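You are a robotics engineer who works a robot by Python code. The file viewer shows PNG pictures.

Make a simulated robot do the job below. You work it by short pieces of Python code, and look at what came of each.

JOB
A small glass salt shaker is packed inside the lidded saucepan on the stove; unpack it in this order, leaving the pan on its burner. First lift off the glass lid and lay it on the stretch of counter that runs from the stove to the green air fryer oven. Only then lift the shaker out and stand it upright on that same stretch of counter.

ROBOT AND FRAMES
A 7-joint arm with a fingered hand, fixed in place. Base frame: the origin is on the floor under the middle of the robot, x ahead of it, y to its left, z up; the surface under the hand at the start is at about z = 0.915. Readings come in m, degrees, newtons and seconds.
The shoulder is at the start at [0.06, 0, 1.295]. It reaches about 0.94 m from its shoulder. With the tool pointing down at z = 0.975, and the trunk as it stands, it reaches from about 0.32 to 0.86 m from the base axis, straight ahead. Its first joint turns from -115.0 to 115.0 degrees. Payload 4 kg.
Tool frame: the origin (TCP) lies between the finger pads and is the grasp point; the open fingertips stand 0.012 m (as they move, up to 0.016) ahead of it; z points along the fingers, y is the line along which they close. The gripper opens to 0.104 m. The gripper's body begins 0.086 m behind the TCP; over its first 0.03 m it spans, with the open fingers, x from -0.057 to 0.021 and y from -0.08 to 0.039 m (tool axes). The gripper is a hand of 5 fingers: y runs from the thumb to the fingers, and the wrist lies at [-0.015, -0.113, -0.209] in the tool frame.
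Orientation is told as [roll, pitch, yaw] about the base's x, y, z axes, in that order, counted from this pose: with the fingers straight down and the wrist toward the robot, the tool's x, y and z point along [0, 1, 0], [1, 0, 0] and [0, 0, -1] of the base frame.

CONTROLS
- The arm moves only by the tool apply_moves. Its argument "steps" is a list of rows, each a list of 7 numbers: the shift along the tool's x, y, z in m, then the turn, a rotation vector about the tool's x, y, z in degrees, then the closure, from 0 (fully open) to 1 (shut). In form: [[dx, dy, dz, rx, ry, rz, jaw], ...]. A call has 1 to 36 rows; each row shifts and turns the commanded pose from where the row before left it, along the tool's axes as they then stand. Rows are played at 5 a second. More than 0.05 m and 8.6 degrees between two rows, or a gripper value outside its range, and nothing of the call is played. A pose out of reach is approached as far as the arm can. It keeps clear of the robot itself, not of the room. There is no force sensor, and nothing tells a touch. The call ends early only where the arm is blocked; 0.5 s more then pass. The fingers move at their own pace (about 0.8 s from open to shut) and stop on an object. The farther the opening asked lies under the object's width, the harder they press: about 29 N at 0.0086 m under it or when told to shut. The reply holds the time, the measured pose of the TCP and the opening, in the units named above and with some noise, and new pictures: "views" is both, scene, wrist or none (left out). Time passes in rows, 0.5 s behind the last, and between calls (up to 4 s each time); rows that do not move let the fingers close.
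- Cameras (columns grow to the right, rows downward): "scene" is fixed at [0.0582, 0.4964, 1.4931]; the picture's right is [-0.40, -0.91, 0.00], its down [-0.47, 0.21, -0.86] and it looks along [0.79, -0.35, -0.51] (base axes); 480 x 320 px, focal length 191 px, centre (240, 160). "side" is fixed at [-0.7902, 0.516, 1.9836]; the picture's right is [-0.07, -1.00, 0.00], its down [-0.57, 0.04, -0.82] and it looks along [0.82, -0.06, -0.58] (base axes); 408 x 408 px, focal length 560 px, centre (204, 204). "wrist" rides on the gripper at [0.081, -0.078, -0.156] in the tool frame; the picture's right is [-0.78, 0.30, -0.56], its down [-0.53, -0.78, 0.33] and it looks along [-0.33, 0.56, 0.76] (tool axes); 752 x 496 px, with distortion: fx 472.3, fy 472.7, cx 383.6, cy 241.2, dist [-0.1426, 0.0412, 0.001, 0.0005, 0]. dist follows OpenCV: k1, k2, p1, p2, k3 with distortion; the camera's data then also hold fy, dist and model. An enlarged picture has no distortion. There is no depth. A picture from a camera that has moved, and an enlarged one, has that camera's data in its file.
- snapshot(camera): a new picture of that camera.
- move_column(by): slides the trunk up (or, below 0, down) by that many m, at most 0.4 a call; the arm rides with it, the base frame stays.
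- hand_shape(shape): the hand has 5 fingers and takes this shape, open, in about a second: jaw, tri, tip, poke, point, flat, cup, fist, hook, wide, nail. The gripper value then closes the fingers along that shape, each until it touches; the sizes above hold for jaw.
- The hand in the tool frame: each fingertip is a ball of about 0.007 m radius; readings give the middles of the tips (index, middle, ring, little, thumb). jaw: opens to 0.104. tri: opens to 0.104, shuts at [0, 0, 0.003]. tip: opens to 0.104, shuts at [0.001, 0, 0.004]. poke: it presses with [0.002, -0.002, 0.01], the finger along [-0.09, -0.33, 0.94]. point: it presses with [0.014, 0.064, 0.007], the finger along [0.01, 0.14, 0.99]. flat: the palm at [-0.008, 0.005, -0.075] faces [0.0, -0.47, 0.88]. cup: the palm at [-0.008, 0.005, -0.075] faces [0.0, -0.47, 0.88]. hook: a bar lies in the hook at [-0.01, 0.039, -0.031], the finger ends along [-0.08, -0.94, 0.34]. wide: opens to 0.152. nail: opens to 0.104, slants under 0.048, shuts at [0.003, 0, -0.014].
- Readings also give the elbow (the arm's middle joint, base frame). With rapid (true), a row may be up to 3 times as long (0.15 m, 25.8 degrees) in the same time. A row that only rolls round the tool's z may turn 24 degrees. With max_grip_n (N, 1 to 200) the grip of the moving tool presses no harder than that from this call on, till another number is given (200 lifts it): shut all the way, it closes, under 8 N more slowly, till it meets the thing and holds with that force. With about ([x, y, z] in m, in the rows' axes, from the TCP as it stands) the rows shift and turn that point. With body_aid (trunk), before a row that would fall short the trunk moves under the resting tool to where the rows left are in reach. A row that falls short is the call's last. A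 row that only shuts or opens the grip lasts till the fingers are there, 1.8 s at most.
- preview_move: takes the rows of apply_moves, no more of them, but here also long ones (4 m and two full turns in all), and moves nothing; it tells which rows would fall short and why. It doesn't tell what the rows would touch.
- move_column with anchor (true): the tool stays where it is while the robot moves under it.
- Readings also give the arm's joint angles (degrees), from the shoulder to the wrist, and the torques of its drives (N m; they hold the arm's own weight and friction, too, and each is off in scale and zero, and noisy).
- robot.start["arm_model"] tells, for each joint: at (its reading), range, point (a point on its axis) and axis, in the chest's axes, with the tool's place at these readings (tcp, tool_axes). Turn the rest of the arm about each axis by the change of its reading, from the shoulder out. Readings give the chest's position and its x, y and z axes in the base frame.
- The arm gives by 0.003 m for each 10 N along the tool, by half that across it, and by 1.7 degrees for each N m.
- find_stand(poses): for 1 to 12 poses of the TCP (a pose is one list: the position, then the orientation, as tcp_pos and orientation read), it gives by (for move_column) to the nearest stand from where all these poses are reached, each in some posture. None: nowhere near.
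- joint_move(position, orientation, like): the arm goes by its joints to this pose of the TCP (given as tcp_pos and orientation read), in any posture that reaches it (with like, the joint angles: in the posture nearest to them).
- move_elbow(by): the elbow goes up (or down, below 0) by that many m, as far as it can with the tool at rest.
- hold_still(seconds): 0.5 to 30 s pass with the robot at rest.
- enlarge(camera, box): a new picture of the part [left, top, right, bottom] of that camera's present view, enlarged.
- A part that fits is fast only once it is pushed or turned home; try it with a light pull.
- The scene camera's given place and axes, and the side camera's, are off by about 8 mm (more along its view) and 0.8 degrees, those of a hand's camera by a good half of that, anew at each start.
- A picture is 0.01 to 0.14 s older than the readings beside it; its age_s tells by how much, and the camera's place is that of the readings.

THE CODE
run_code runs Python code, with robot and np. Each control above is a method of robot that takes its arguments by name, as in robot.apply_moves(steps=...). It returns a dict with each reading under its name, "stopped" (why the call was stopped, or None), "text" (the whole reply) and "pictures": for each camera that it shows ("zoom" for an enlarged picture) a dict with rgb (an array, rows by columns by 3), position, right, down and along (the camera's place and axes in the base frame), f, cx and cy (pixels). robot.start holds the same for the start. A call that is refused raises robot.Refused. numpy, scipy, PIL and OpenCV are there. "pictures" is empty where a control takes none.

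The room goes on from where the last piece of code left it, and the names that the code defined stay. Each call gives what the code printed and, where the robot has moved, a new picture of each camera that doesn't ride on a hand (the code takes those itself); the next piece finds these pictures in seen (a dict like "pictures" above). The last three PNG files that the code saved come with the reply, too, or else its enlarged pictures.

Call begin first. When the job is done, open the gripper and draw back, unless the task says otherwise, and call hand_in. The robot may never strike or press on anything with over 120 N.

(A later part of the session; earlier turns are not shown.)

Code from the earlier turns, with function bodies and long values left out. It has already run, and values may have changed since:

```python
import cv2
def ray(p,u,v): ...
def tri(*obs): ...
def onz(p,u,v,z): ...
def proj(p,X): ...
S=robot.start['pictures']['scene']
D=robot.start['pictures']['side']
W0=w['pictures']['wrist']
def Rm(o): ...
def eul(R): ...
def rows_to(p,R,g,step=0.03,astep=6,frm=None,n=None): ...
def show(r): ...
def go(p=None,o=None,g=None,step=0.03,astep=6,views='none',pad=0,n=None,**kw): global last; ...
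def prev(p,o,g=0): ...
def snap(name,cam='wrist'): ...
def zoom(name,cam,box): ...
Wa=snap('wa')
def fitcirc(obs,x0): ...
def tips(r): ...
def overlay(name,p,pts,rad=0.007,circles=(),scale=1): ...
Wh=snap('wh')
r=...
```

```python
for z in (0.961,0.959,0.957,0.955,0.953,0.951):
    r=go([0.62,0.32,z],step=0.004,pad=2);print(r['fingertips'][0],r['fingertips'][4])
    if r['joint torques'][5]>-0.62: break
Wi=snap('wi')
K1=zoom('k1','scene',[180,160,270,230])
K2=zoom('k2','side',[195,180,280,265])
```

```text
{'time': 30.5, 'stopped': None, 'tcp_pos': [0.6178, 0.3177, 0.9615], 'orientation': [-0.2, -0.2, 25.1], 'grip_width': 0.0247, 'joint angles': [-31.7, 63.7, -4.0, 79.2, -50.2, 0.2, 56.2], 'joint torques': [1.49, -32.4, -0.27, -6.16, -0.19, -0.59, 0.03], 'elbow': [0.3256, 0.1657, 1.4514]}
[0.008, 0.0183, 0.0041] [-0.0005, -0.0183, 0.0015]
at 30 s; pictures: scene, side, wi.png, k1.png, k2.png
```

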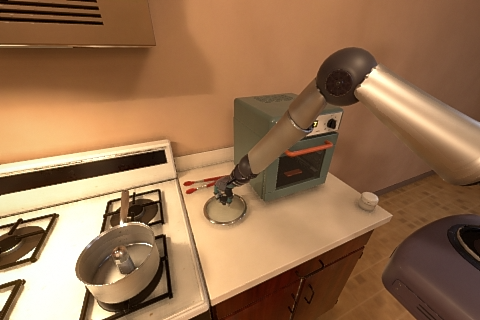

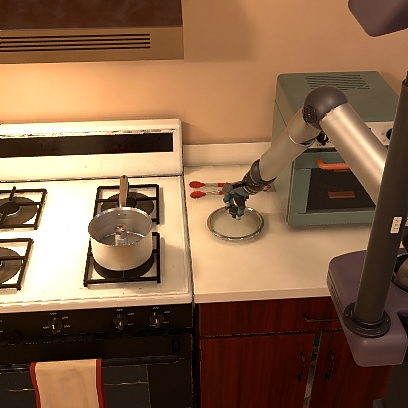

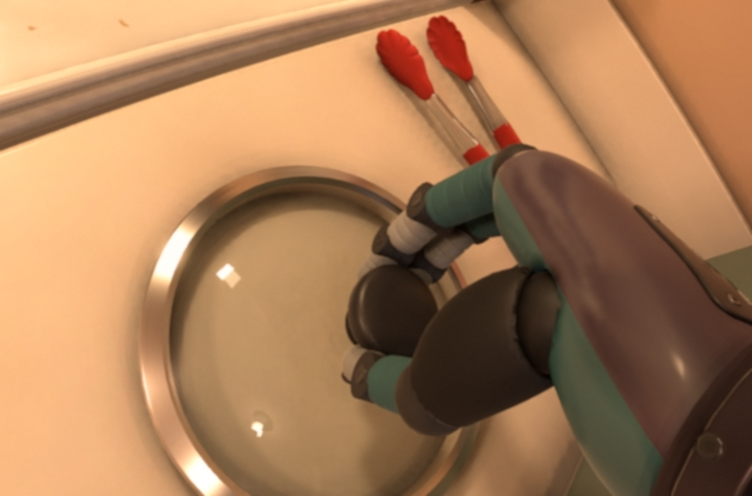

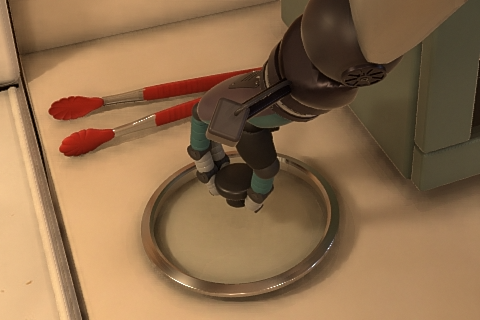

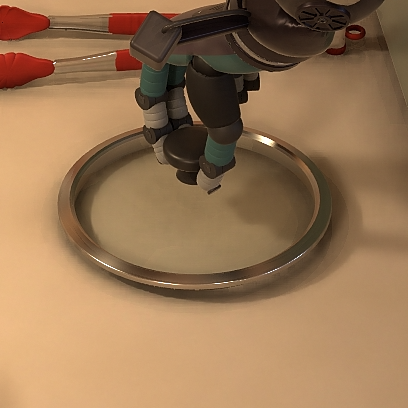

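```python
def shift(a,b,box):
    l,t,rr,bb=box
    A=cv2.cvtColor(a['rgb'],cv2.COLOR_RGB2GRAY)[t:bb,l:rr].astype(np.float32);B=cv2.cvtColor(b['rgb'],cv2.COLOR_RGB2GRAY)[t:bb,l:rr].astype(np.float32)
    M=np.eye(2,3,dtype=np.float32)
    try: _,M=cv2.findTransformECC(A,B,M,cv2.MOTION_TRANSLATION,(3,100,1e-5),None,3)
    except Exception as e: return None
    return M[:,2].round(2)
for z in (0.959,0.957,0.955,0.953):
    r=go([0.62,0.32,z],step=0.004,pad=2);print(r['fingertips'][0],r['fingertips'][4])
    Wj=snap('wj');s=shift(Wh,Wj,(135,200,215,300));s2=shift(Wh,Wj,(135,380,230,490));print('rim shift',s,s2)
    if np.linalg.norm(s)>1.2 or r['joint torques'][1]>-28: break
K1=zoom('k1','scene',[180,160,270,230])
K2=zoom('k2','side',[195,180,280,265])
```

```text
{'time': 31.1, 'stopped': None, 'tcp_pos': [0.6181, 0.319, 0.9603], 'orientation': [0.0, -0.4, 25.1], 'grip_width': 0.0246, 'joint angles': [-31.9, 63.8, -4.5, 79.3, -50.0, -0.4, 56.3], 'joint torques': [0.61, -30.41, -0.84, -4.63, -0.08, -0.55, 0.02], 'elbow': [0.3272, 0.1681, 1.4502]}
[0.008, 0.0183, 0.0041] [-0.0005, -0.0183, 0.0015]
rim shift [ 0.65 -0.08] [-1.33 -1.83]
{'time': 31.8, 'stopped': None, 'tcp_pos': [0.6189, 0.3178, 0.9611], 'orientation': [0.1, -0.4, 25.0], 'grip_width': 0.0247, 'joint angles': [-32.2, 64.1, -5.0, 79.2, -49.7, -0.9, 56.5], 'joint torques': [0.11, -28.22, -0.24, -4.47, -0.12, -0.49, 0.0], 'elbow': [0.3269, 0.1669, 1.4494]}
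[0.0078, 0.0188, 0.0029] [-0.0005, -0.0183, 0.0015]
rim shift [ 0.78 -1.34] [-3.29 -3.68]
at 32 s; pictures: scene, side, wj.png, k1.png, k2.png
```

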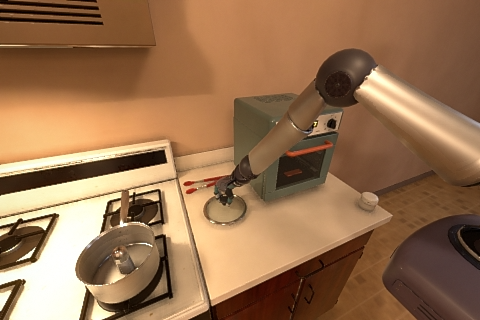

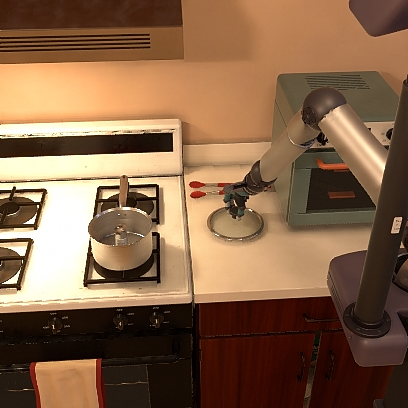

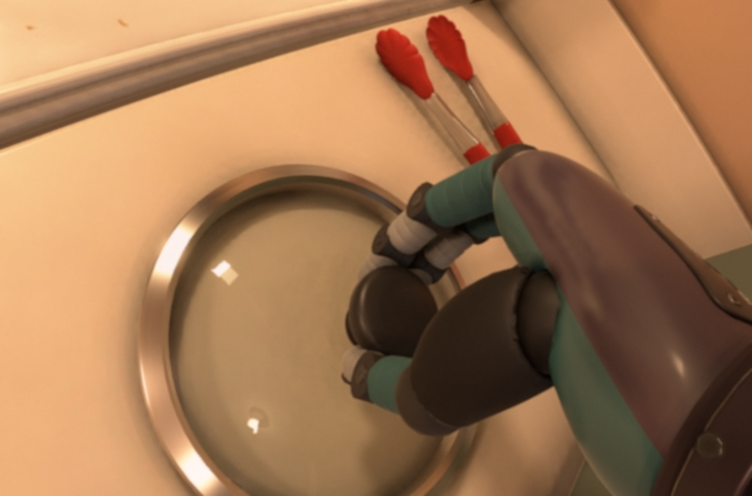

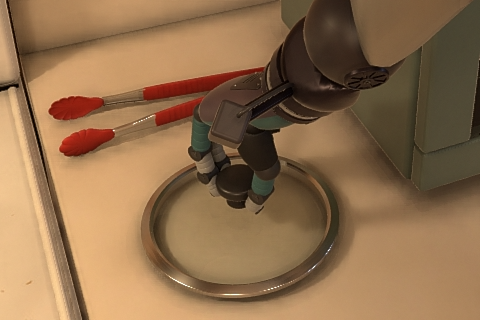

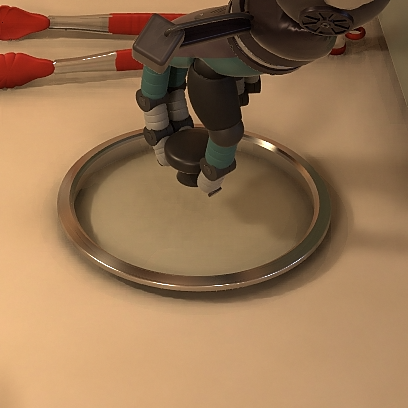

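```python
r=go([0.62,0.32,0.958],g=0.72,n=2)
r=go(g=0.3,n=6,pad=2);print(r['fingertips'])
r=go([0.62,0.32,1.0],step=0.01)
r=go([0.60,0.33,1.09],step=0.025,pad=1)
Wk=snap('wk')
K1=zoom('k1','scene',[180,160,270,230])
K2=zoom('k2','side',[195,180,280,265])
```

```text
{'time': 33.1, 'stopped': None, 'tcp_pos': [0.6184, 0.3182, 0.9608], 'orientation': [-0.1, -0.2, 25.1], 'grip_width': 0.03, 'joint angles': [-32.0, 64.0, -4.4, 79.0, -50.0, -0.1, 56.3], 'joint torques': [1.01, -29.43, 0.14, -4.23, -0.14, -0.46, 0.01], 'elbow': [0.3275, 0.167, 1.4496]}
{'time': 36.3, 'stopped': None, 'tcp_pos': [0.6178, 0.3181, 0.9593], 'orientation': [-0.2, -0.1, 25.1], 'grip_width': 0.0694, 'joint angles': [-32.0, 64.1, -4.5, 79.0, -50.0, -0.1, 56.3], 'joint torques': [1.1, -30.69, -0.56, -4.93, -0.1, -0.52, 0.05], 'elbow': [0.3279, 0.1676, 1.4524]}
[[0.0096, 0.0431, 0.0041], [-0.0086, 0.0423, 0.0037], [-0.0245, -0.0073, -0.0561], [-0.0357, -0.0083, -0.062], [-0.0001, -0.0439, 0.0032]]
{'time': 37.8, 'stopped': None, 'tcp_pos': [0.6185, 0.3184, 1.002], 'orientation': [-0.2, -0.2, 25.1], 'grip_width': 0.0694, 'joint angles': [-27.8, 58.5, 2.1, 81.1, -51.0, 5.0, 52.7], 'joint torques': [1.52, -30.81, 0.97, -5.1, -0.16, -0.48, 0.03], 'elbow': [0.3262, 0.1391, 1.4766]}
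{'time': 39.3, 'stopped': None, 'tcp_pos': [0.599, 0.3284, 1.0916], 'orientation': [0.0, 0.1, 25.1], 'grip_width': 0.0694, 'joint angles': [-20.7, 47.4, 15.4, 85.4, -51.1, 16.4, 48.0], 'joint torques': [1.4, -27.24, 2.82, -6.25, -0.19, -0.53, 0.03], 'elbow': [0.2987, 0.0901, 1.5309]}
at 39 s; pictures: scene, side, wk.png, k1.png, k2.png
```

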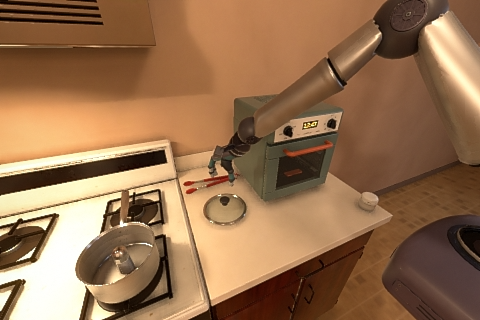

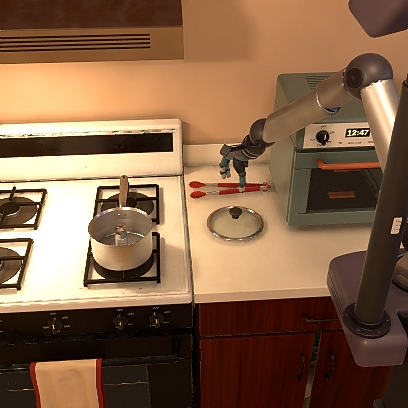

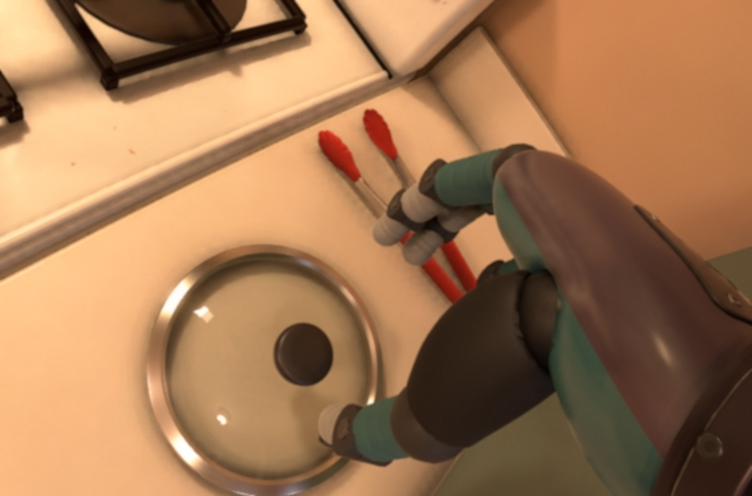

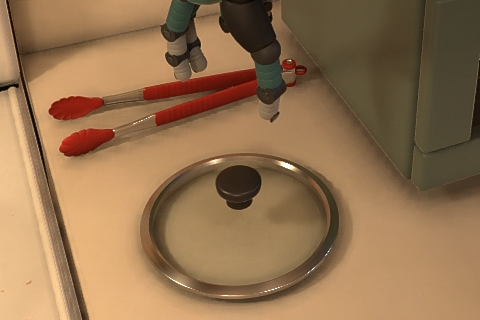

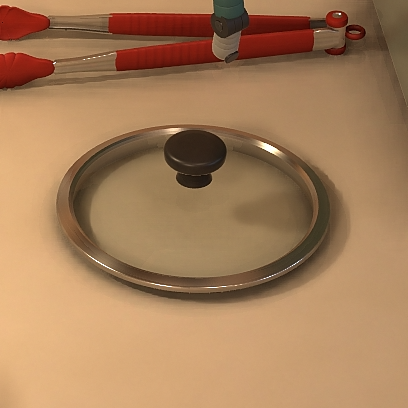

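```python
go([0.45,0.47,1.14],[0,0,45])
go([0.42,0.55,1.13],[0,0,50],pad=2)
u,v=proj(snap('t'),[0.468,0.662,1.0])[0]
Sa=zoom('sa','wrist',[int(u-120),max(0,int(v-90)),int(u+120),int(v+90)])
r=go([0.468,0.662,1.11],[0,0,50],pad=2,step=0.02)
u,v=proj(snap('t'),[0.468,0.662,1.0])[0]
Sb=zoom('sb','wrist',[int(u-120),max(0,int(v-90)),int(u+120),int(v+90)])
K2=zoom('k2','side',[85,190,155,260])
```

```text
{'time': 42.1, 'stopped': None, 'tcp_pos': [0.4494, 0.4685, 1.1399], 'orientation': [-0.2, 0.3, 44.8], 'grip_width': 0.0694, 'joint angles': [-34.0, 40.5, 22.8, 89.8, -50.1, 20.8, 44.5], 'joint torques': [0.66, -24.69, 3.11, -6.62, -0.29, -0.57, 0.09], 'elbow': [0.2477, 0.1281, 1.5635]}
{'time': 43.3, 'stopped': None, 'tcp_pos': [0.4191, 0.551, 1.1301], 'orientation': [0.0, 0.1, 49.8], 'grip_width': 0.0694, 'joint angles': [-41.1, 48.2, 25.1, 79.0, -52.2, 25.3, 44.6], 'joint torques': [0.83, -28.35, 3.47, -6.29, -0.43, -0.72, 0.08], 'elbow': [0.2578, 0.1684, 1.5289]}
{'time': 45.2, 'stopped': None, 'tcp_pos': [0.4659, 0.6618, 1.1099], 'orientation': [0.1, 0.2, 49.9], 'grip_width': 0.0694, 'joint angles': [-48.7, 70.7, 30.9, 39.2, -46.8, 40.8, 27.7], 'joint torques': [0.81, -34.91, 3.27, -6.87, -0.41, -0.88, 0.08], 'elbow': [0.2791, 0.2461, 1.4084]}
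at 45 s; pictures: scene, side, t.png, sb.png, k2.png
```

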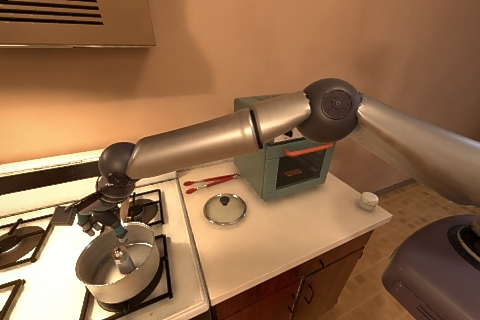

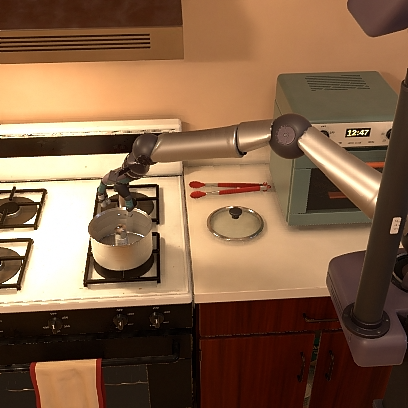

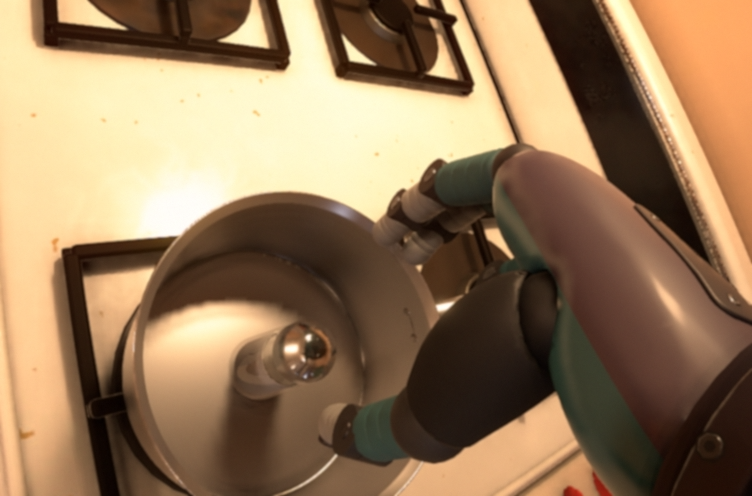

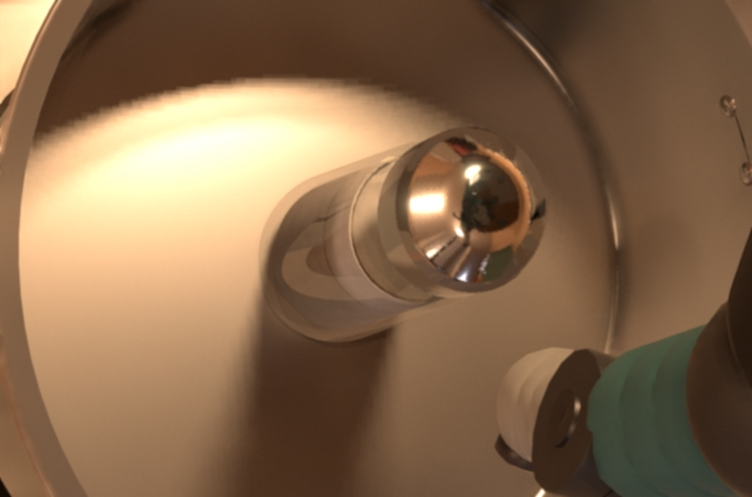

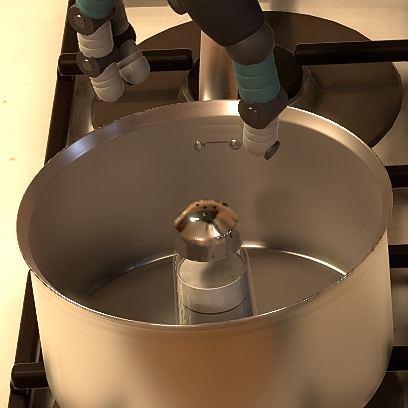

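View /workdir/runs/start0/sa.png

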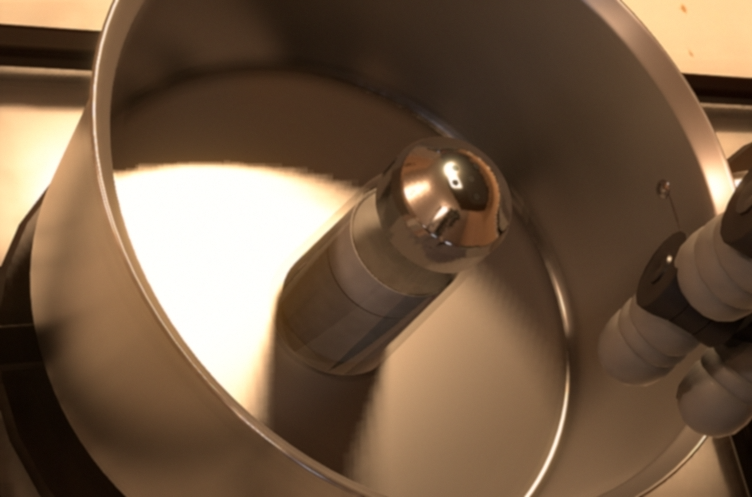

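```python
C=[([0.468,0.662,z],rr) for z,rr in ((0.95,0.018),(1.0,0.018),(1.025,0.016),(1.04,0.005))]
overlay('oa',Sa,[],circles=C);overlay('ob',Sb,tips(r)[[4]],circles=C)
K1=zoom('k1','scene',[90,235,160,285])
```

```text
at 45 s; pictures: oa.png, ob.png, k1.png
```

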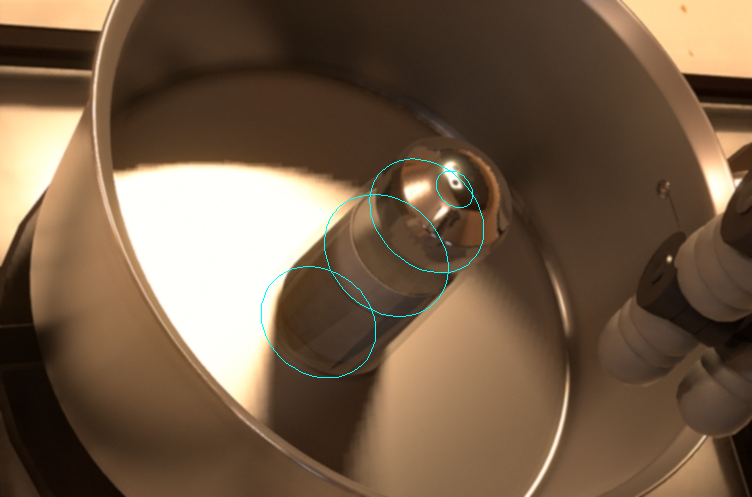

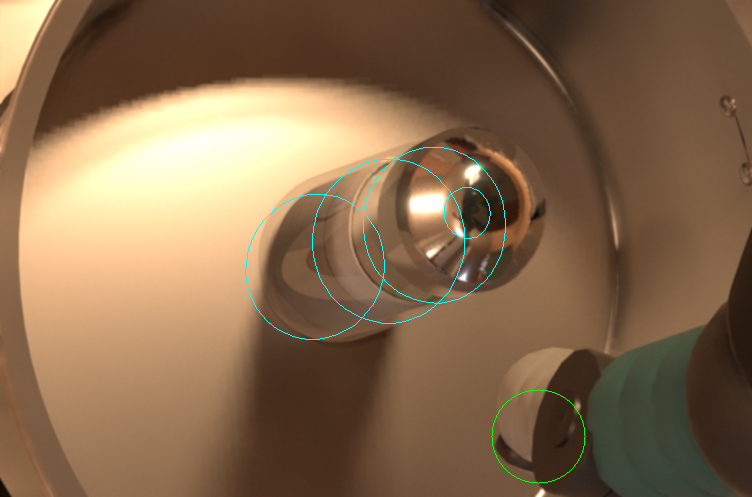

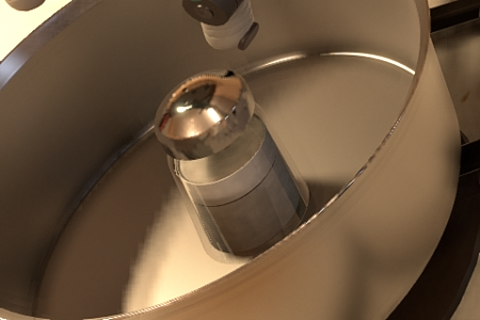

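```python
print('cap',tri((Sa,444,206),(Sb,470,210)))
print('base',tri((Sa,334,319),(Sb,336,266)))
print('cap fixed',tri((K1,205+6,115-22),(K2,207-4,231-24),(Sb,470,210),(Sa,444,206)))
C=[([0.4705,0.661,z],rr) for z,rr in ((0.952,0.0195),(1.008,0.0185),(1.029,0.016),(1.038,0.016),(1.05,0.005))]
overlay('oa',Sa,[],circles=C);overlay('ob',Sb,tips(r)[[4]],circles=C)
K2c=dict(K2);K2c['cx']+=4;K2c['cy']+=24
overlay('k2',K2c,tips(r)[[0,1,4]],circles=C,scale=2)
```

```text
cap (array([0.4734, 0.6631, 1.0274]), [0.0014, 0.0014])
base (array([0.4706, 0.6604, 0.9552]), [0.0003, 0.0003])
cap fixed (array([0.4719, 0.6613, 1.0307]), [0.0015, 0.0009, 0.0018, 0.002])
at 45 s; pictures: oa.png, ob.png, k2.png
```

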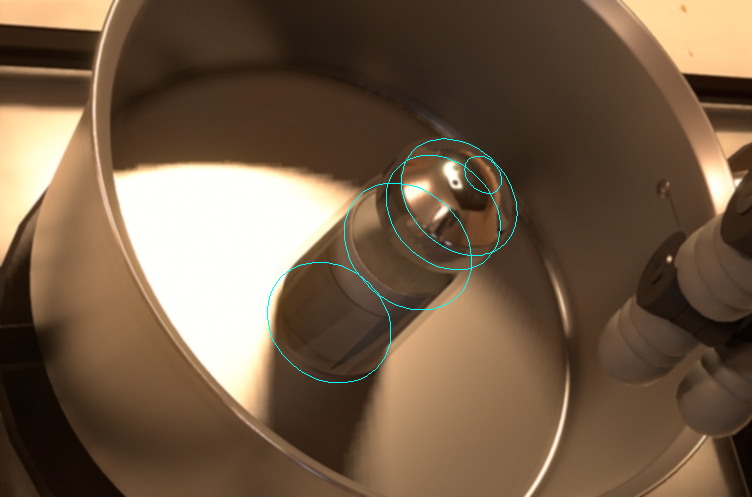

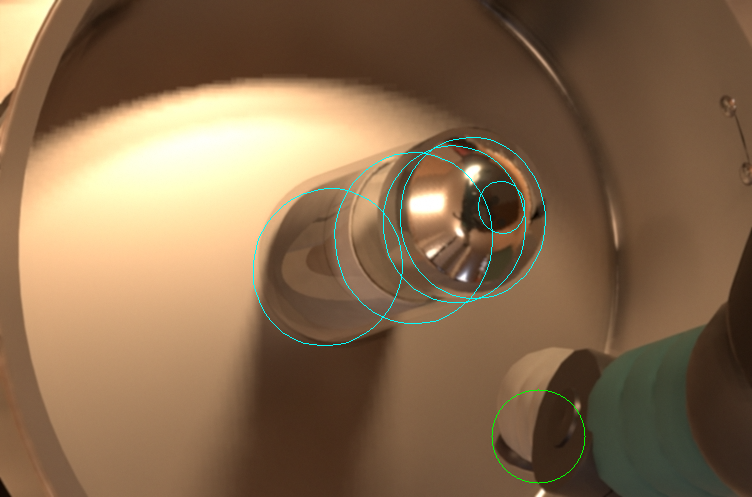

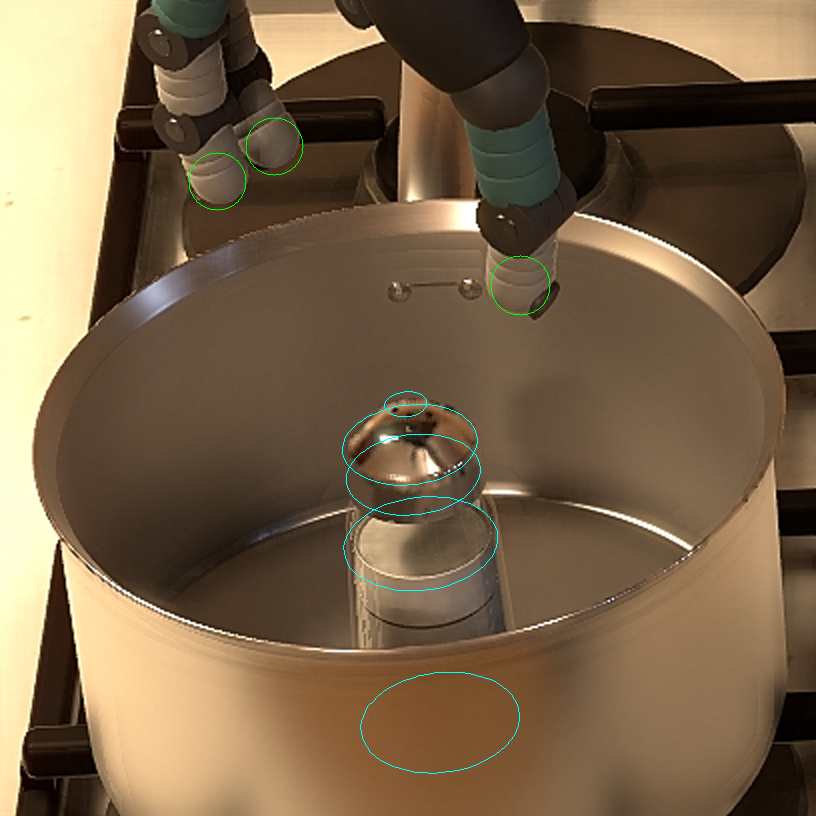

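```python
r=go([0.471,0.662,1.07],g=0.38,step=0.015)
r=go([0.471,0.662,1.035],step=0.008,pad=1)
Wl=snap('wl')
K1=zoom('k1','scene',[55,200,185,300])
K2=zoom('k2','side',[80,180,160,260])
```

```text
{'time': 47.1, 'stopped': None, 'tcp_pos': [0.4697, 0.6613, 1.0697], 'orientation': [0.0, 0.1, 49.7], 'grip_width': 0.063, 'joint angles': [-48.9, 74.0, 29.2, 39.0, -47.3, 37.3, 28.8], 'joint torques': [1.51, -34.89, 3.51, -7.03, -0.3, -0.86, 0.03], 'elbow': [0.2805, 0.2567, 1.3922]}
{'time': 48.7, 'stopped': None, 'tcp_pos': [0.4699, 0.66, 1.036], 'orientation': [0.1, 0.1, 49.9], 'grip_width': 0.063, 'joint angles': [-49.5, 77.2, 27.6, 38.3, -47.6, 34.5, 29.8], 'joint torques': [0.78, -35.5, 3.01, -6.54, -0.38, -0.87, 0.08], 'elbow': [0.2792, 0.258, 1.3733]}
at 49 s; pictures: scene, side, wl.png, k1.png, k2.png
```

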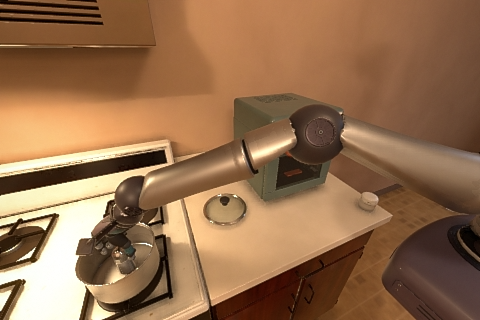

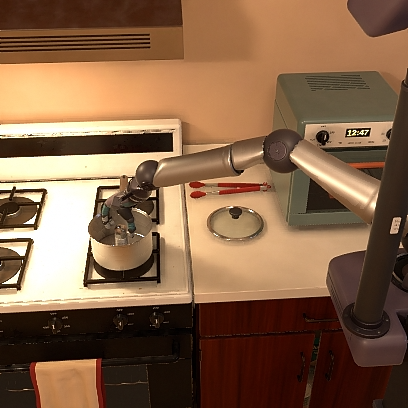

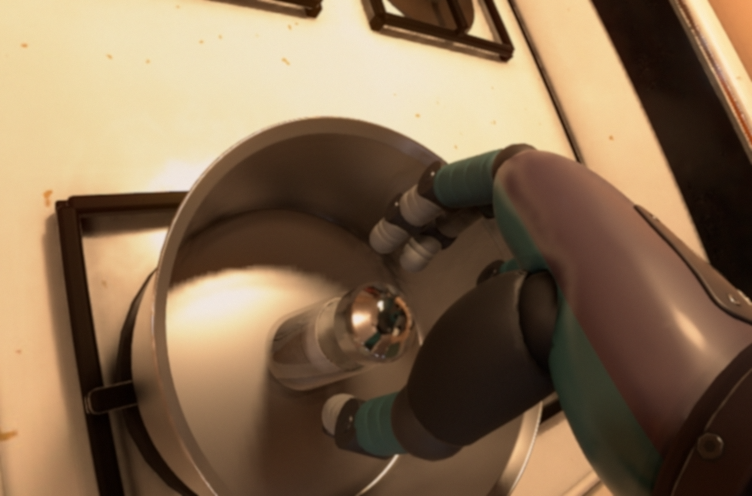

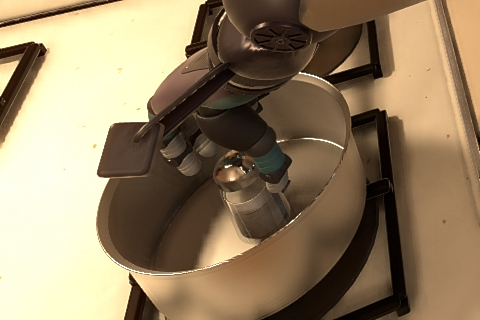

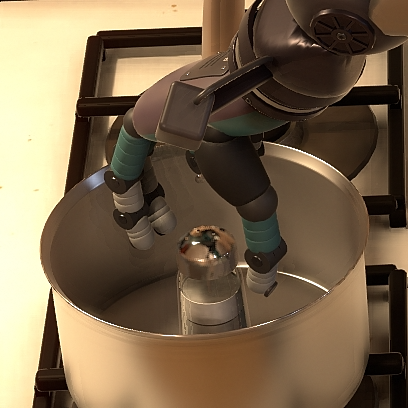

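```python
r=go([0.471,0.662,1.008],step=0.006,pad=1)
r=go(g=0.55,n=3,max_grip_n=14)
r=go(g=0.7,n=5)
r=go(g=1.0,n=2,pad=2);print(r['fingertips'])
Wm=snap('wm')
K1=zoom('k1','scene',[55,200,185,300])
K2=zoom('k2','side',[80,180,160,260])
```

```text
{'time': 50.3, 'stopped': None, 'tcp_pos': [0.4708, 0.6619, 1.0065], 'orientation': [0.1, 0.1, 49.9], 'grip_width': 0.063, 'joint angles': [-50.1, 80.1, 26.7, 36.7, -47.8, 32.8, 30.1], 'joint torques': [0.99, -36.87, 2.88, -6.34, -0.38, -0.87, 0.09], 'elbow': [0.2822, 0.2643, 1.3571]}
{'time': 51.7, 'stopped': None, 'tcp_pos': [0.4707, 0.6618, 1.0065], 'orientation': [0.1, 0.1, 49.9], 'grip_width': 0.0469, 'joint angles': [-50.1, 80.1, 26.7, 36.7, -47.8, 32.8, 30.1], 'joint torques': [1.15, -36.23, 3.28, -6.69, -0.31, -0.77, 0.05], 'elbow': [0.2822, 0.2643, 1.3571]}
{'time': 53.4, 'stopped': None, 'tcp_pos': [0.4708, 0.6619, 1.0066], 'orientation': [0.1, 0.1, 49.9], 'grip_width': 0.0336, 'joint angles': [-50.1, 80.1, 26.7, 36.7, -47.8, 32.8, 30.1], 'joint torques': [1.26, -36.64, 2.85, -6.07, -0.36, -0.78, 0.08], 'elbow': [0.2822, 0.2643, 1.3571]}
{'time': 54.3, 'stopped': None, 'tcp_pos': [0.4708, 0.6618, 1.0065], 'orientation': [0.1, 0.1, 49.9], 'grip_width': 0.0338, 'joint angles': [-50.1, 80.1, 26.7, 36.7, -47.8, 32.8, 30.1], 'joint torques': [1.08, -36.07, 3.29, -6.61, -0.28, -0.78, 0.05], 'elbow': [0.2822, 0.2643, 1.3571]}
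[[0.0089, 0.0238, 0.0046], [-0.0086, 0.0238, 0.0033], [-0.0254, -0.0042, -0.0658], [-0.0375, -0.0058, -0.0694], [-0.0004, -0.0203, 0.0016]]
at 54 s; pictures: scene, side, wm.png, k1.png, k2.png
```

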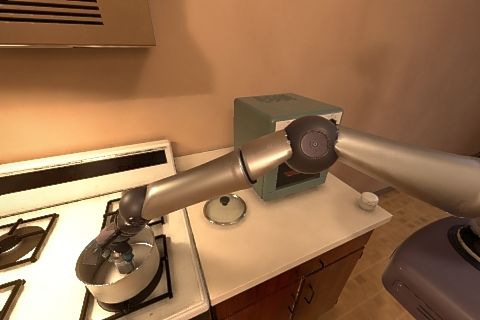

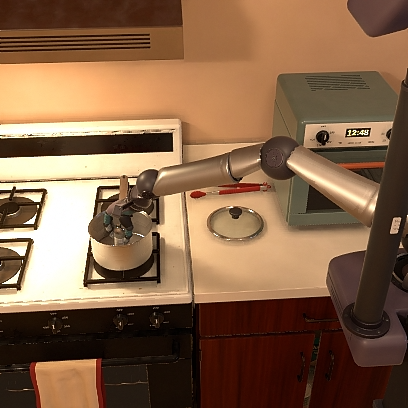

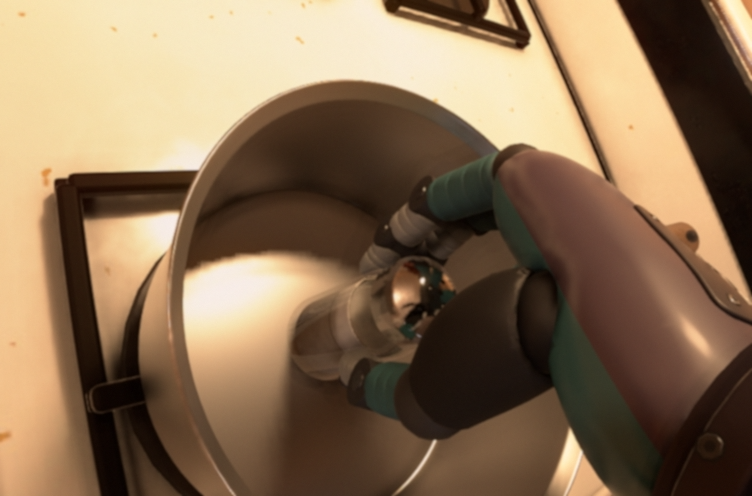

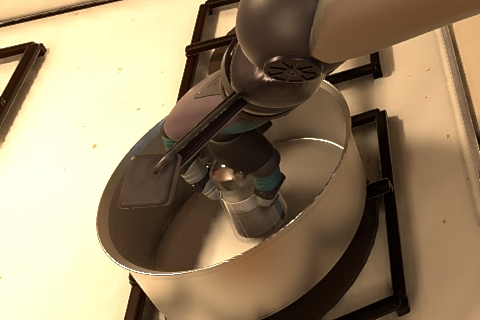

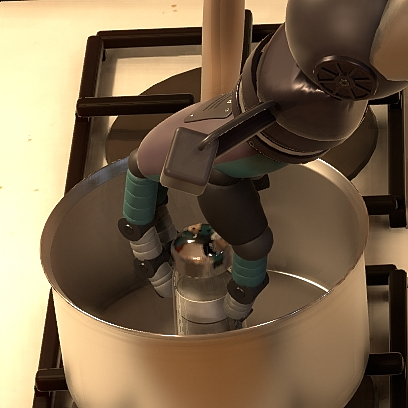

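```python
r=go([0.471,0.662,1.03],step=0.006)
r=go([0.471,0.662,1.155],step=0.014,pad=2);print(r['fingertips'])
Wn=snap('wn')
K1=zoom('k1','scene',[50,175,170,265])
K2=zoom('k2','side',[80,145,160,225])
```

```text
{'time': 55.5, 'stopped': None, 'tcp_pos': [0.4697, 0.6615, 1.0291], 'orientation': [0.0, 0.1, 49.8], 'grip_width': 0.0336, 'joint angles': [-49.2, 77.9, 29.2, 37.9, -49.9, 34.7, 30.5], 'joint torques': [1.15, -37.77, 4.14, -7.12, -0.26, -0.8, 0.04], 'elbow': [0.2846, 0.2561, 1.3691]}
{'time': 57.9, 'stopped': None, 'tcp_pos': [0.4696, 0.66, 1.1548], 'orientation': [0.0, 0.1, 50.0], 'grip_width': 0.0336, 'joint angles': [-48.4, 67.7, 32.3, 37.3, -44.9, 45.3, 24.9], 'joint torques': [0.77, -35.48, 4.18, -7.59, -0.28, -0.82, 0.02], 'elbow': [0.2734, 0.2389, 1.4277]}
[[0.0089, 0.0238, 0.0046], [-0.0086, 0.0238, 0.0033], [-0.0254, -0.0042, -0.0658], [-0.0375, -0.0058, -0.0694], [-0.0004, -0.0203, 0.0016]]
at 58 s; pictures: scene, side, wn.png, k1.png, k2.png
```

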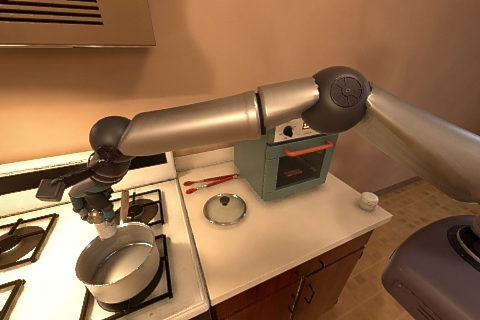

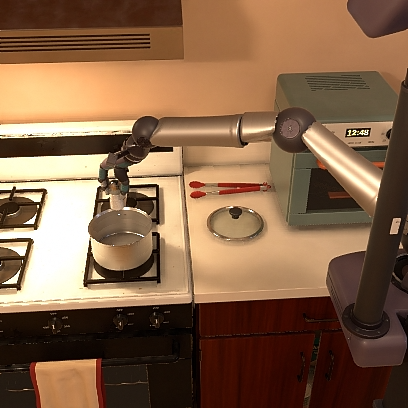

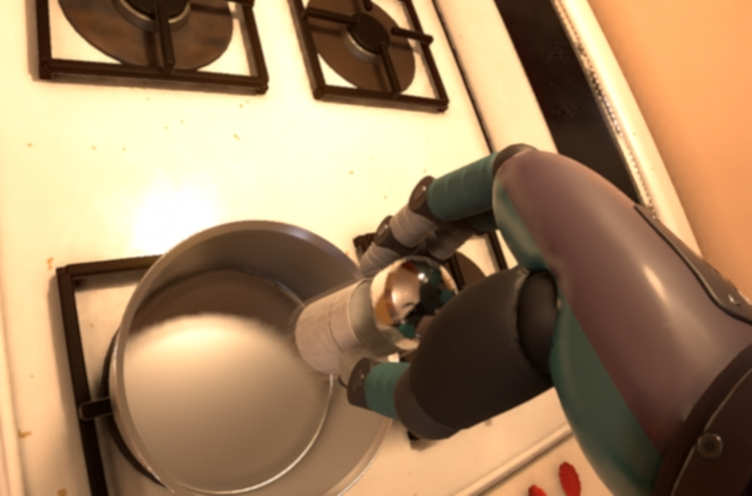

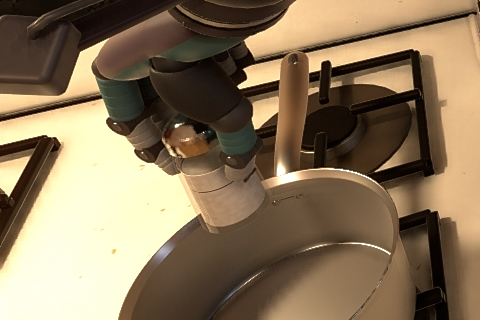

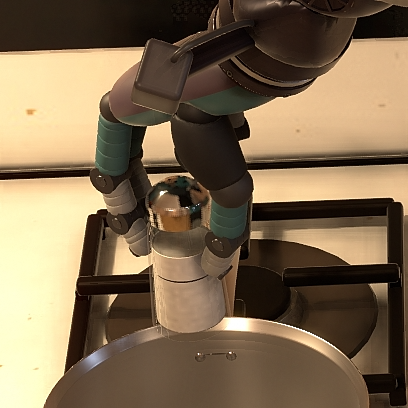

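```python
r=go([0.45,0.42,1.155],[0,0,42],step=0.02,astep=3)
r=go([0.445,0.335,1.03],[0,0,38],step=0.018,astep=3)
r=go([0.445,0.335,0.985],step=0.01,pad=2)
Wo=snap('wo')
u,v=proj(S,[0.445,0.335,0.96])[0];b1=[int(u-45),int(v-28),int(u+45),int(v+36)]
u,v=proj(D,[0.445,0.335,0.96])[0];b2=[int(u-35),int(v-32),int(u+35),int(v+38)]
K1=zoom('k1','scene',b1);K2=zoom('k2','side',b2)
```

```text
{'time': 61.1, 'stopped': None, 'tcp_pos': [0.449, 0.4201, 1.1551], 'orientation': [0.1, 0.1, 41.9], 'grip_width': 0.0336, 'joint angles': [-28.9, 34.1, 23.3, 97.7, -49.5, 18.7, 45.5], 'joint torques': [1.52, -24.34, 3.48, -6.32, -0.21, -0.65, 0.02], 'elbow': [0.233, 0.0938, 1.5845]}
{'time': 63.4, 'stopped': None, 'tcp_pos': [0.4434, 0.3341, 1.0306], 'orientation': [-0.2, -0.1, 37.9], 'grip_width': 0.0336, 'joint angles': [-62.0, 46.0, -27.0, 111.4, -46.0, -17.3, 59.9], 'joint torques': [0.82, -22.9, -3.89, -3.19, 0.22, -0.62, 0.03], 'elbow': [0.1773, 0.2229, 1.5377]}
{'time': 64.9, 'stopped': None, 'tcp_pos': [0.4431, 0.3332, 0.9859], 'orientation': [-0.3, 0.0, 37.9], 'grip_width': 0.0336, 'joint angles': [-64.2, 54.6, -29.5, 109.5, -38.1, -22.7, 56.7], 'joint torques': [0.9, -24.24, -4.87, -2.59, 0.29, -0.68, 0.03], 'elbow': [0.185, 0.2596, 1.4981]}
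at 65 s; pictures: scene, side, wo.png, k1.png, k2.png
```

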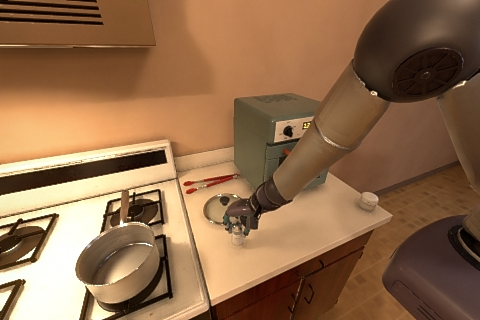

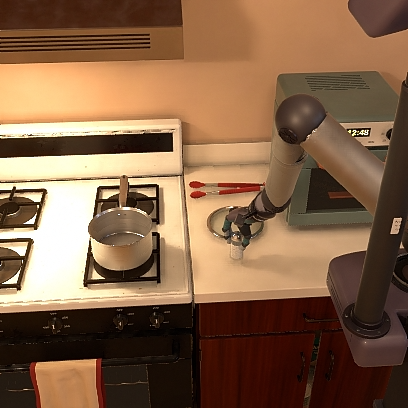

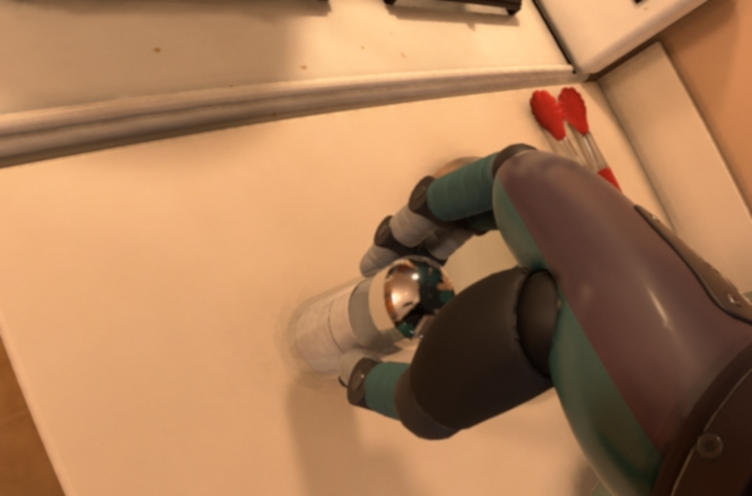

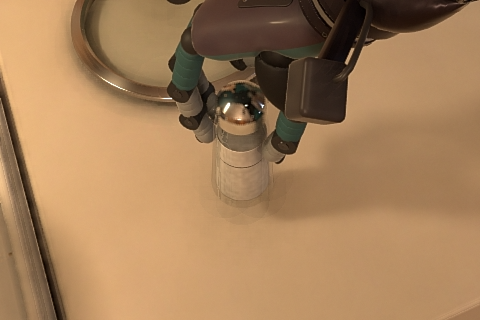

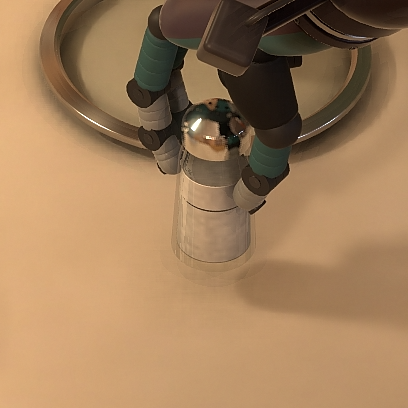

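```python
r=go([0.445,0.335,0.977],step=0.004,pad=2)
Kp=zoom('k2','side',b2)
for z in (0.974,0.972,0.970,0.968,0.966,0.964):
    r=go([0.445,0.335,z],step=0.004,pad=2)
    Kq=zoom('k2','side',b2);Wp=snap('wp')
    s=shift(Kp,Kq,(172,200,245,285));sh=shift(Kp,Kq,(125,30,190,130));sw=shift(Wo,Wp,(380,255,425,345))
    print(z,'shaker',s,'hand',sh,'in hand',sw,r['fingertips'][0]);Kp=Kq
    if s is not None and s[1]<1.2: break
K1=zoom('k1','scene',b1)
```

```text
{'time': 66.0, 'stopped': None, 'tcp_pos': [0.4426, 0.3334, 0.9776], 'orientation': [-0.2, -0.1, 37.9], 'grip_width': 0.0336, 'joint angles': [-64.7, 56.4, -30.0, 109.1, -36.8, -23.9, 56.5], 'joint torques': [1.53, -24.28, -4.45, -2.59, 0.14, -0.64, 0.08], 'elbow': [0.1861, 0.2638, 1.4899]}
{'time': 66.7, 'stopped': None, 'tcp_pos': [0.4435, 0.3332, 0.9727], 'orientation': [-0.3, 0.0, 37.9], 'grip_width': 0.0336, 'joint angles': [-64.9, 57.0, -30.1, 109.0, -36.3, -24.2, 56.3], 'joint torques': [0.96, -24.29, -4.9, -2.24, 0.3, -0.68, 0.03], 'elbow': [0.1874, 0.2662, 1.4856]}
0.974 shaker [0.91 6.1 ] hand [0.88 6.17] in hand [0.08 0.13] [0.0089, 0.0238, 0.0046]
{'time': 67.7, 'stopped': None, 'tcp_pos': [0.4431, 0.3333, 0.9725], 'orientation': [-0.3, 0.0, 37.9], 'grip_width': 0.0336, 'joint angles': [-64.9, 57.3, -30.1, 108.8, -36.0, -24.3, 56.2], 'joint torques': [1.16, -25.66, -4.51, -2.19, 0.14, -0.5, 0.08], 'elbow': [0.1854, 0.269, 1.484]}
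0.972 shaker [-1.28  2.4 ] hand [-1.29  2.44] in hand [0.08 0.14] [0.0089, 0.0238, 0.0046]
{'time': 68.3, 'stopped': None, 'tcp_pos': [0.4439, 0.3341, 0.9711], 'orientation': [-0.3, 0.0, 37.9], 'grip_width': 0.0336, 'joint angles': [-64.8, 57.7, -30.1, 108.5, -35.8, -24.5, 56.1], 'joint torques': [1.53, -24.54, -4.55, -2.47, 0.23, -0.68, 0.03], 'elbow': [0.1867, 0.2656, 1.4845]}
0.97 shaker [-0.95  2.58] hand [-0.9   2.76] in hand [0.08 0.14] [0.0089, 0.0238, 0.0046]
{'time': 69.0, 'stopped': None, 'tcp_pos': [0.4426, 0.3339, 0.969], 'orientation': [-0.3, 0.0, 37.9], 'grip_width': 0.0336, 'joint angles': [-64.9, 58.0, -30.2, 108.6, -35.5, -24.7, 56.0], 'joint torques': [1.04, -24.65, -4.91, -1.9, 0.21, -0.63, 0.05], 'elbow': [0.1874, 0.2651, 1.4838]}
0.968 shaker [0.81 2.68] hand [0.88 2.7 ] in hand [0.06 0.14] [0.0089, 0.0238, 0.0046]
{'time': 69.7, 'stopped': None, 'tcp_pos': [0.4442, 0.3343, 0.9665], 'orientation': [-0.2, 0.0, 37.9], 'grip_width': 0.0336, 'joint angles': [-64.9, 58.4, -30.1, 108.4, -35.3, -24.8, 55.9], 'joint torques': [1.13, -24.59, -4.91, -2.13, 0.28, -0.67, 0.04], 'elbow': [0.188, 0.2712, 1.4811]}
0.966 shaker [-0.57  2.54] hand [-0.58  2.75] in hand [0.09 0.15] [0.0089, 0.0238, 0.0046]
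{'time': 70.6, 'stopped': None, 'tcp_pos': [0.4445, 0.3339, 0.9659], 'orientation': [-0.2, 0.0, 37.9], 'grip_width': 0.0336, 'joint angles': [-65.0, 58.7, -30.1, 108.2, -35.0, -24.9, 55.9], 'joint torques': [1.1, -24.48, -4.17, -2.06, 0.14, -0.53, 0.07], 'elbow': [0.186, 0.27, 1.4779]}
0.964 shaker [-0.65  2.63] hand [-0.66  3.29] in hand [1.45 0.54] [0.0089, 0.0238, 0.0046]
at 71 s; pictures: scene, side, k2.png, wp.png, k1.png
```

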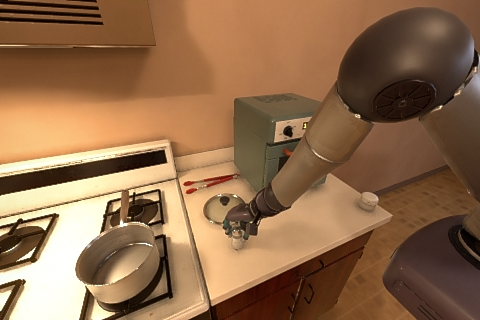

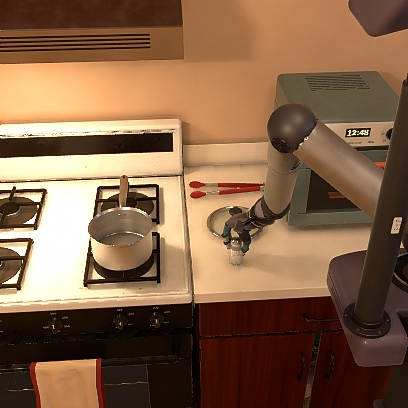

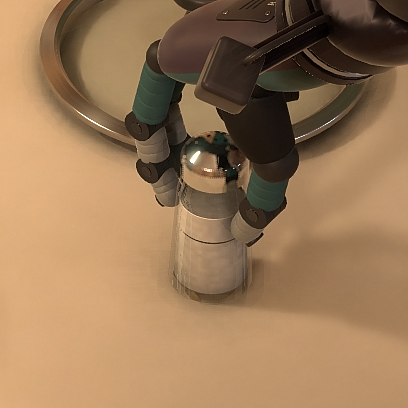

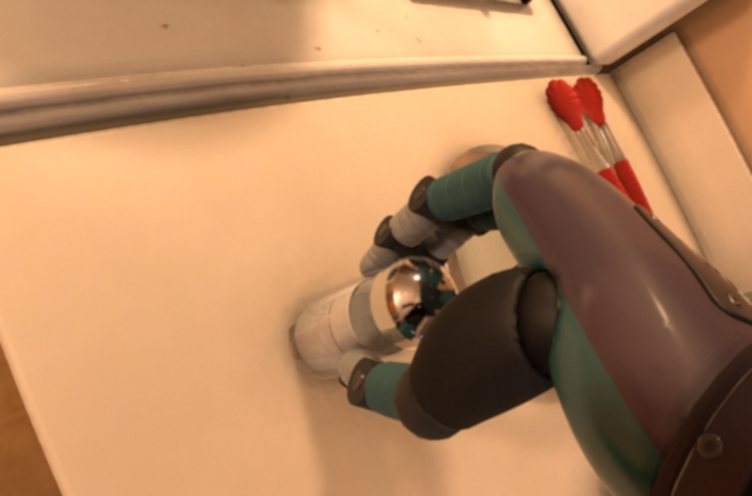

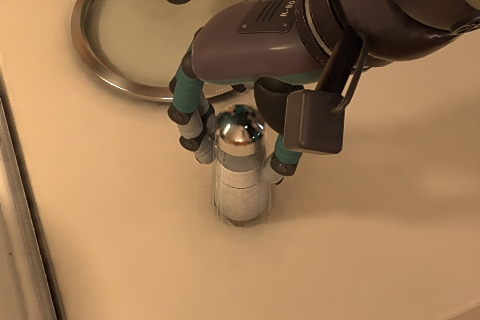

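```python
z=0.9625
r=go([0.445,0.335,z],step=0.004,pad=2)
Kq=zoom('k2','side',b2);Wp=snap('wp')
print(z,'shaker',shift(Kp,Kq,(172,230,245,305)),'hand',shift(Kp,Kq,(125,60,190,150)),'in hand',shift(Wo,Wp,(380,255,425,345)),r['fingertips']);Kp=Kq
```

```text
{'time': 71.4, 'stopped': None, 'tcp_pos': [0.4446, 0.3338, 0.9656], 'orientation': [-0.2, -0.1, 37.9], 'grip_width': 0.0336, 'joint angles': [-64.9, 58.8, -30.1, 108.2, -34.9, -25.1, 55.8], 'joint torques': [0.83, -23.2, -3.57, -1.42, 0.11, -0.25, 0.05], 'elbow': [0.1867, 0.2717, 1.4774]}
0.9625 shaker [ 0.17 -0.11] hand [0.54 0.38] in hand [1.89 0.15] [[0.0089, 0.0238, 0.0046], [-0.0086, 0.0238, 0.0033], [-0.0254, -0.0042, -0.0658], [-0.0375, -0.0058, -0.0694], [-0.0004, -0.0203, 0.0016]]
at 71 s; pictures: scene, side, k2.png, wp.png
```

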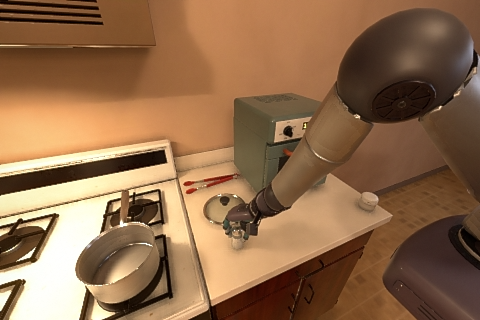

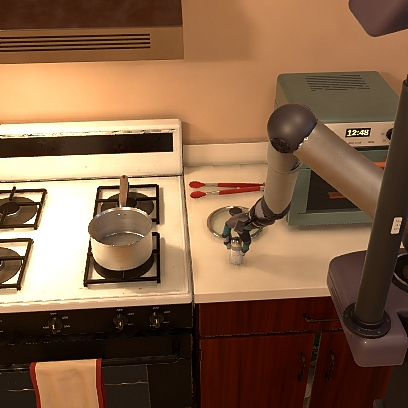

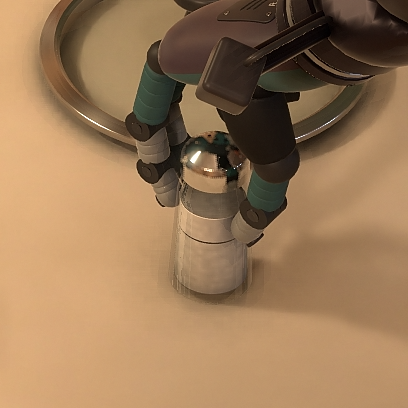

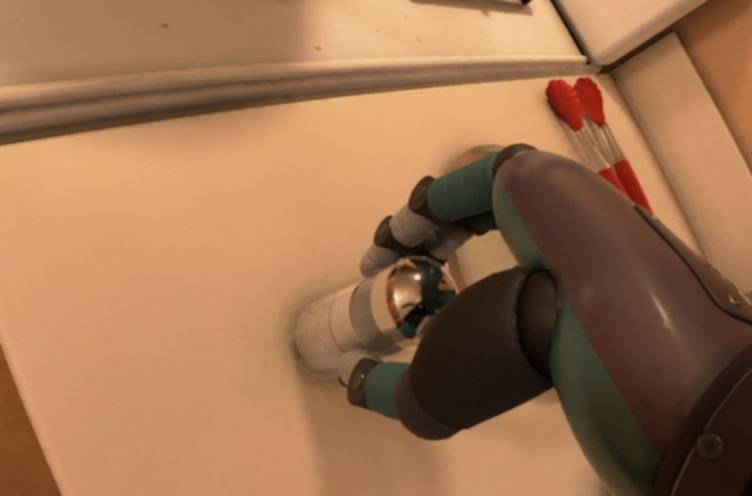

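```python
r=go([0.445,0.335,0.9635],g=0.68,n=2)
r=go(g=0.25,n=7,pad=2);print(r['fingertips'])
Wq=snap('wq')
r=go([0.445,0.335,1.05],step=0.01)
r=go([0.445,0.335,1.15],step=0.025,pad=1)
K1=zoom('k1','scene',b1);K2=zoom('k2','side',b2)
```

```text
{'time': 72.2, 'stopped': None, 'tcp_pos': [0.4447, 0.3338, 0.9655], 'orientation': [-0.2, -0.1, 37.9], 'grip_width': 0.0348, 'joint angles': [-64.9, 58.8, -30.1, 108.2, -34.9, -25.0, 55.7], 'joint torques': [1.56, -23.26, -4.25, -0.65, 0.0, -0.36, 0.0], 'elbow': [0.1867, 0.2717, 1.4774]}
{'time': 76.0, 'stopped': None, 'tcp_pos': [0.4432, 0.3334, 0.9639], 'orientation': [-0.3, 0.0, 37.9], 'grip_width': 0.0752, 'joint angles': [-65.0, 58.8, -30.1, 108.3, -34.8, -25.1, 55.7], 'joint torques': [1.14, -24.6, -4.63, -1.74, 0.19, -0.52, 0.06], 'elbow': [0.1867, 0.2717, 1.4774]}
[[0.0092, 0.046, 0.0043], [-0.0075, 0.0468, 0.0036], [-0.0252, -0.0071, -0.0557], [-0.0369, -0.0073, -0.0623], [-0.0008, -0.0476, 0.003]]
{'time': 78.3, 'stopped': None, 'tcp_pos': [0.4432, 0.3333, 1.0509], 'orientation': [-0.3, -0.1, 37.9], 'grip_width': 0.0752, 'joint angles': [-59.9, 42.2, -24.4, 111.7, -50.0, -13.9, 61.5], 'joint torques': [1.41, -22.63, -2.46, -3.33, 0.02, -0.37, 0.08], 'elbow': [0.1748, 0.2034, 1.5572]}
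{'time': 79.7, 'stopped': None, 'tcp_pos': [0.4442, 0.3341, 1.1513], 'orientation': [0.1, 0.3, 37.8], 'grip_width': 0.0752, 'joint angles': [-19.8, 27.0, 24.0, 110.7, -57.5, 12.6, 53.4], 'joint torques': [1.45, -19.84, 2.74, -5.35, -0.17, -0.64, 0.03], 'elbow': [0.2094, 0.0543, 1.6056]}
at 80 s; pictures: scene, side, wq.png, k1.png, k2.png
```

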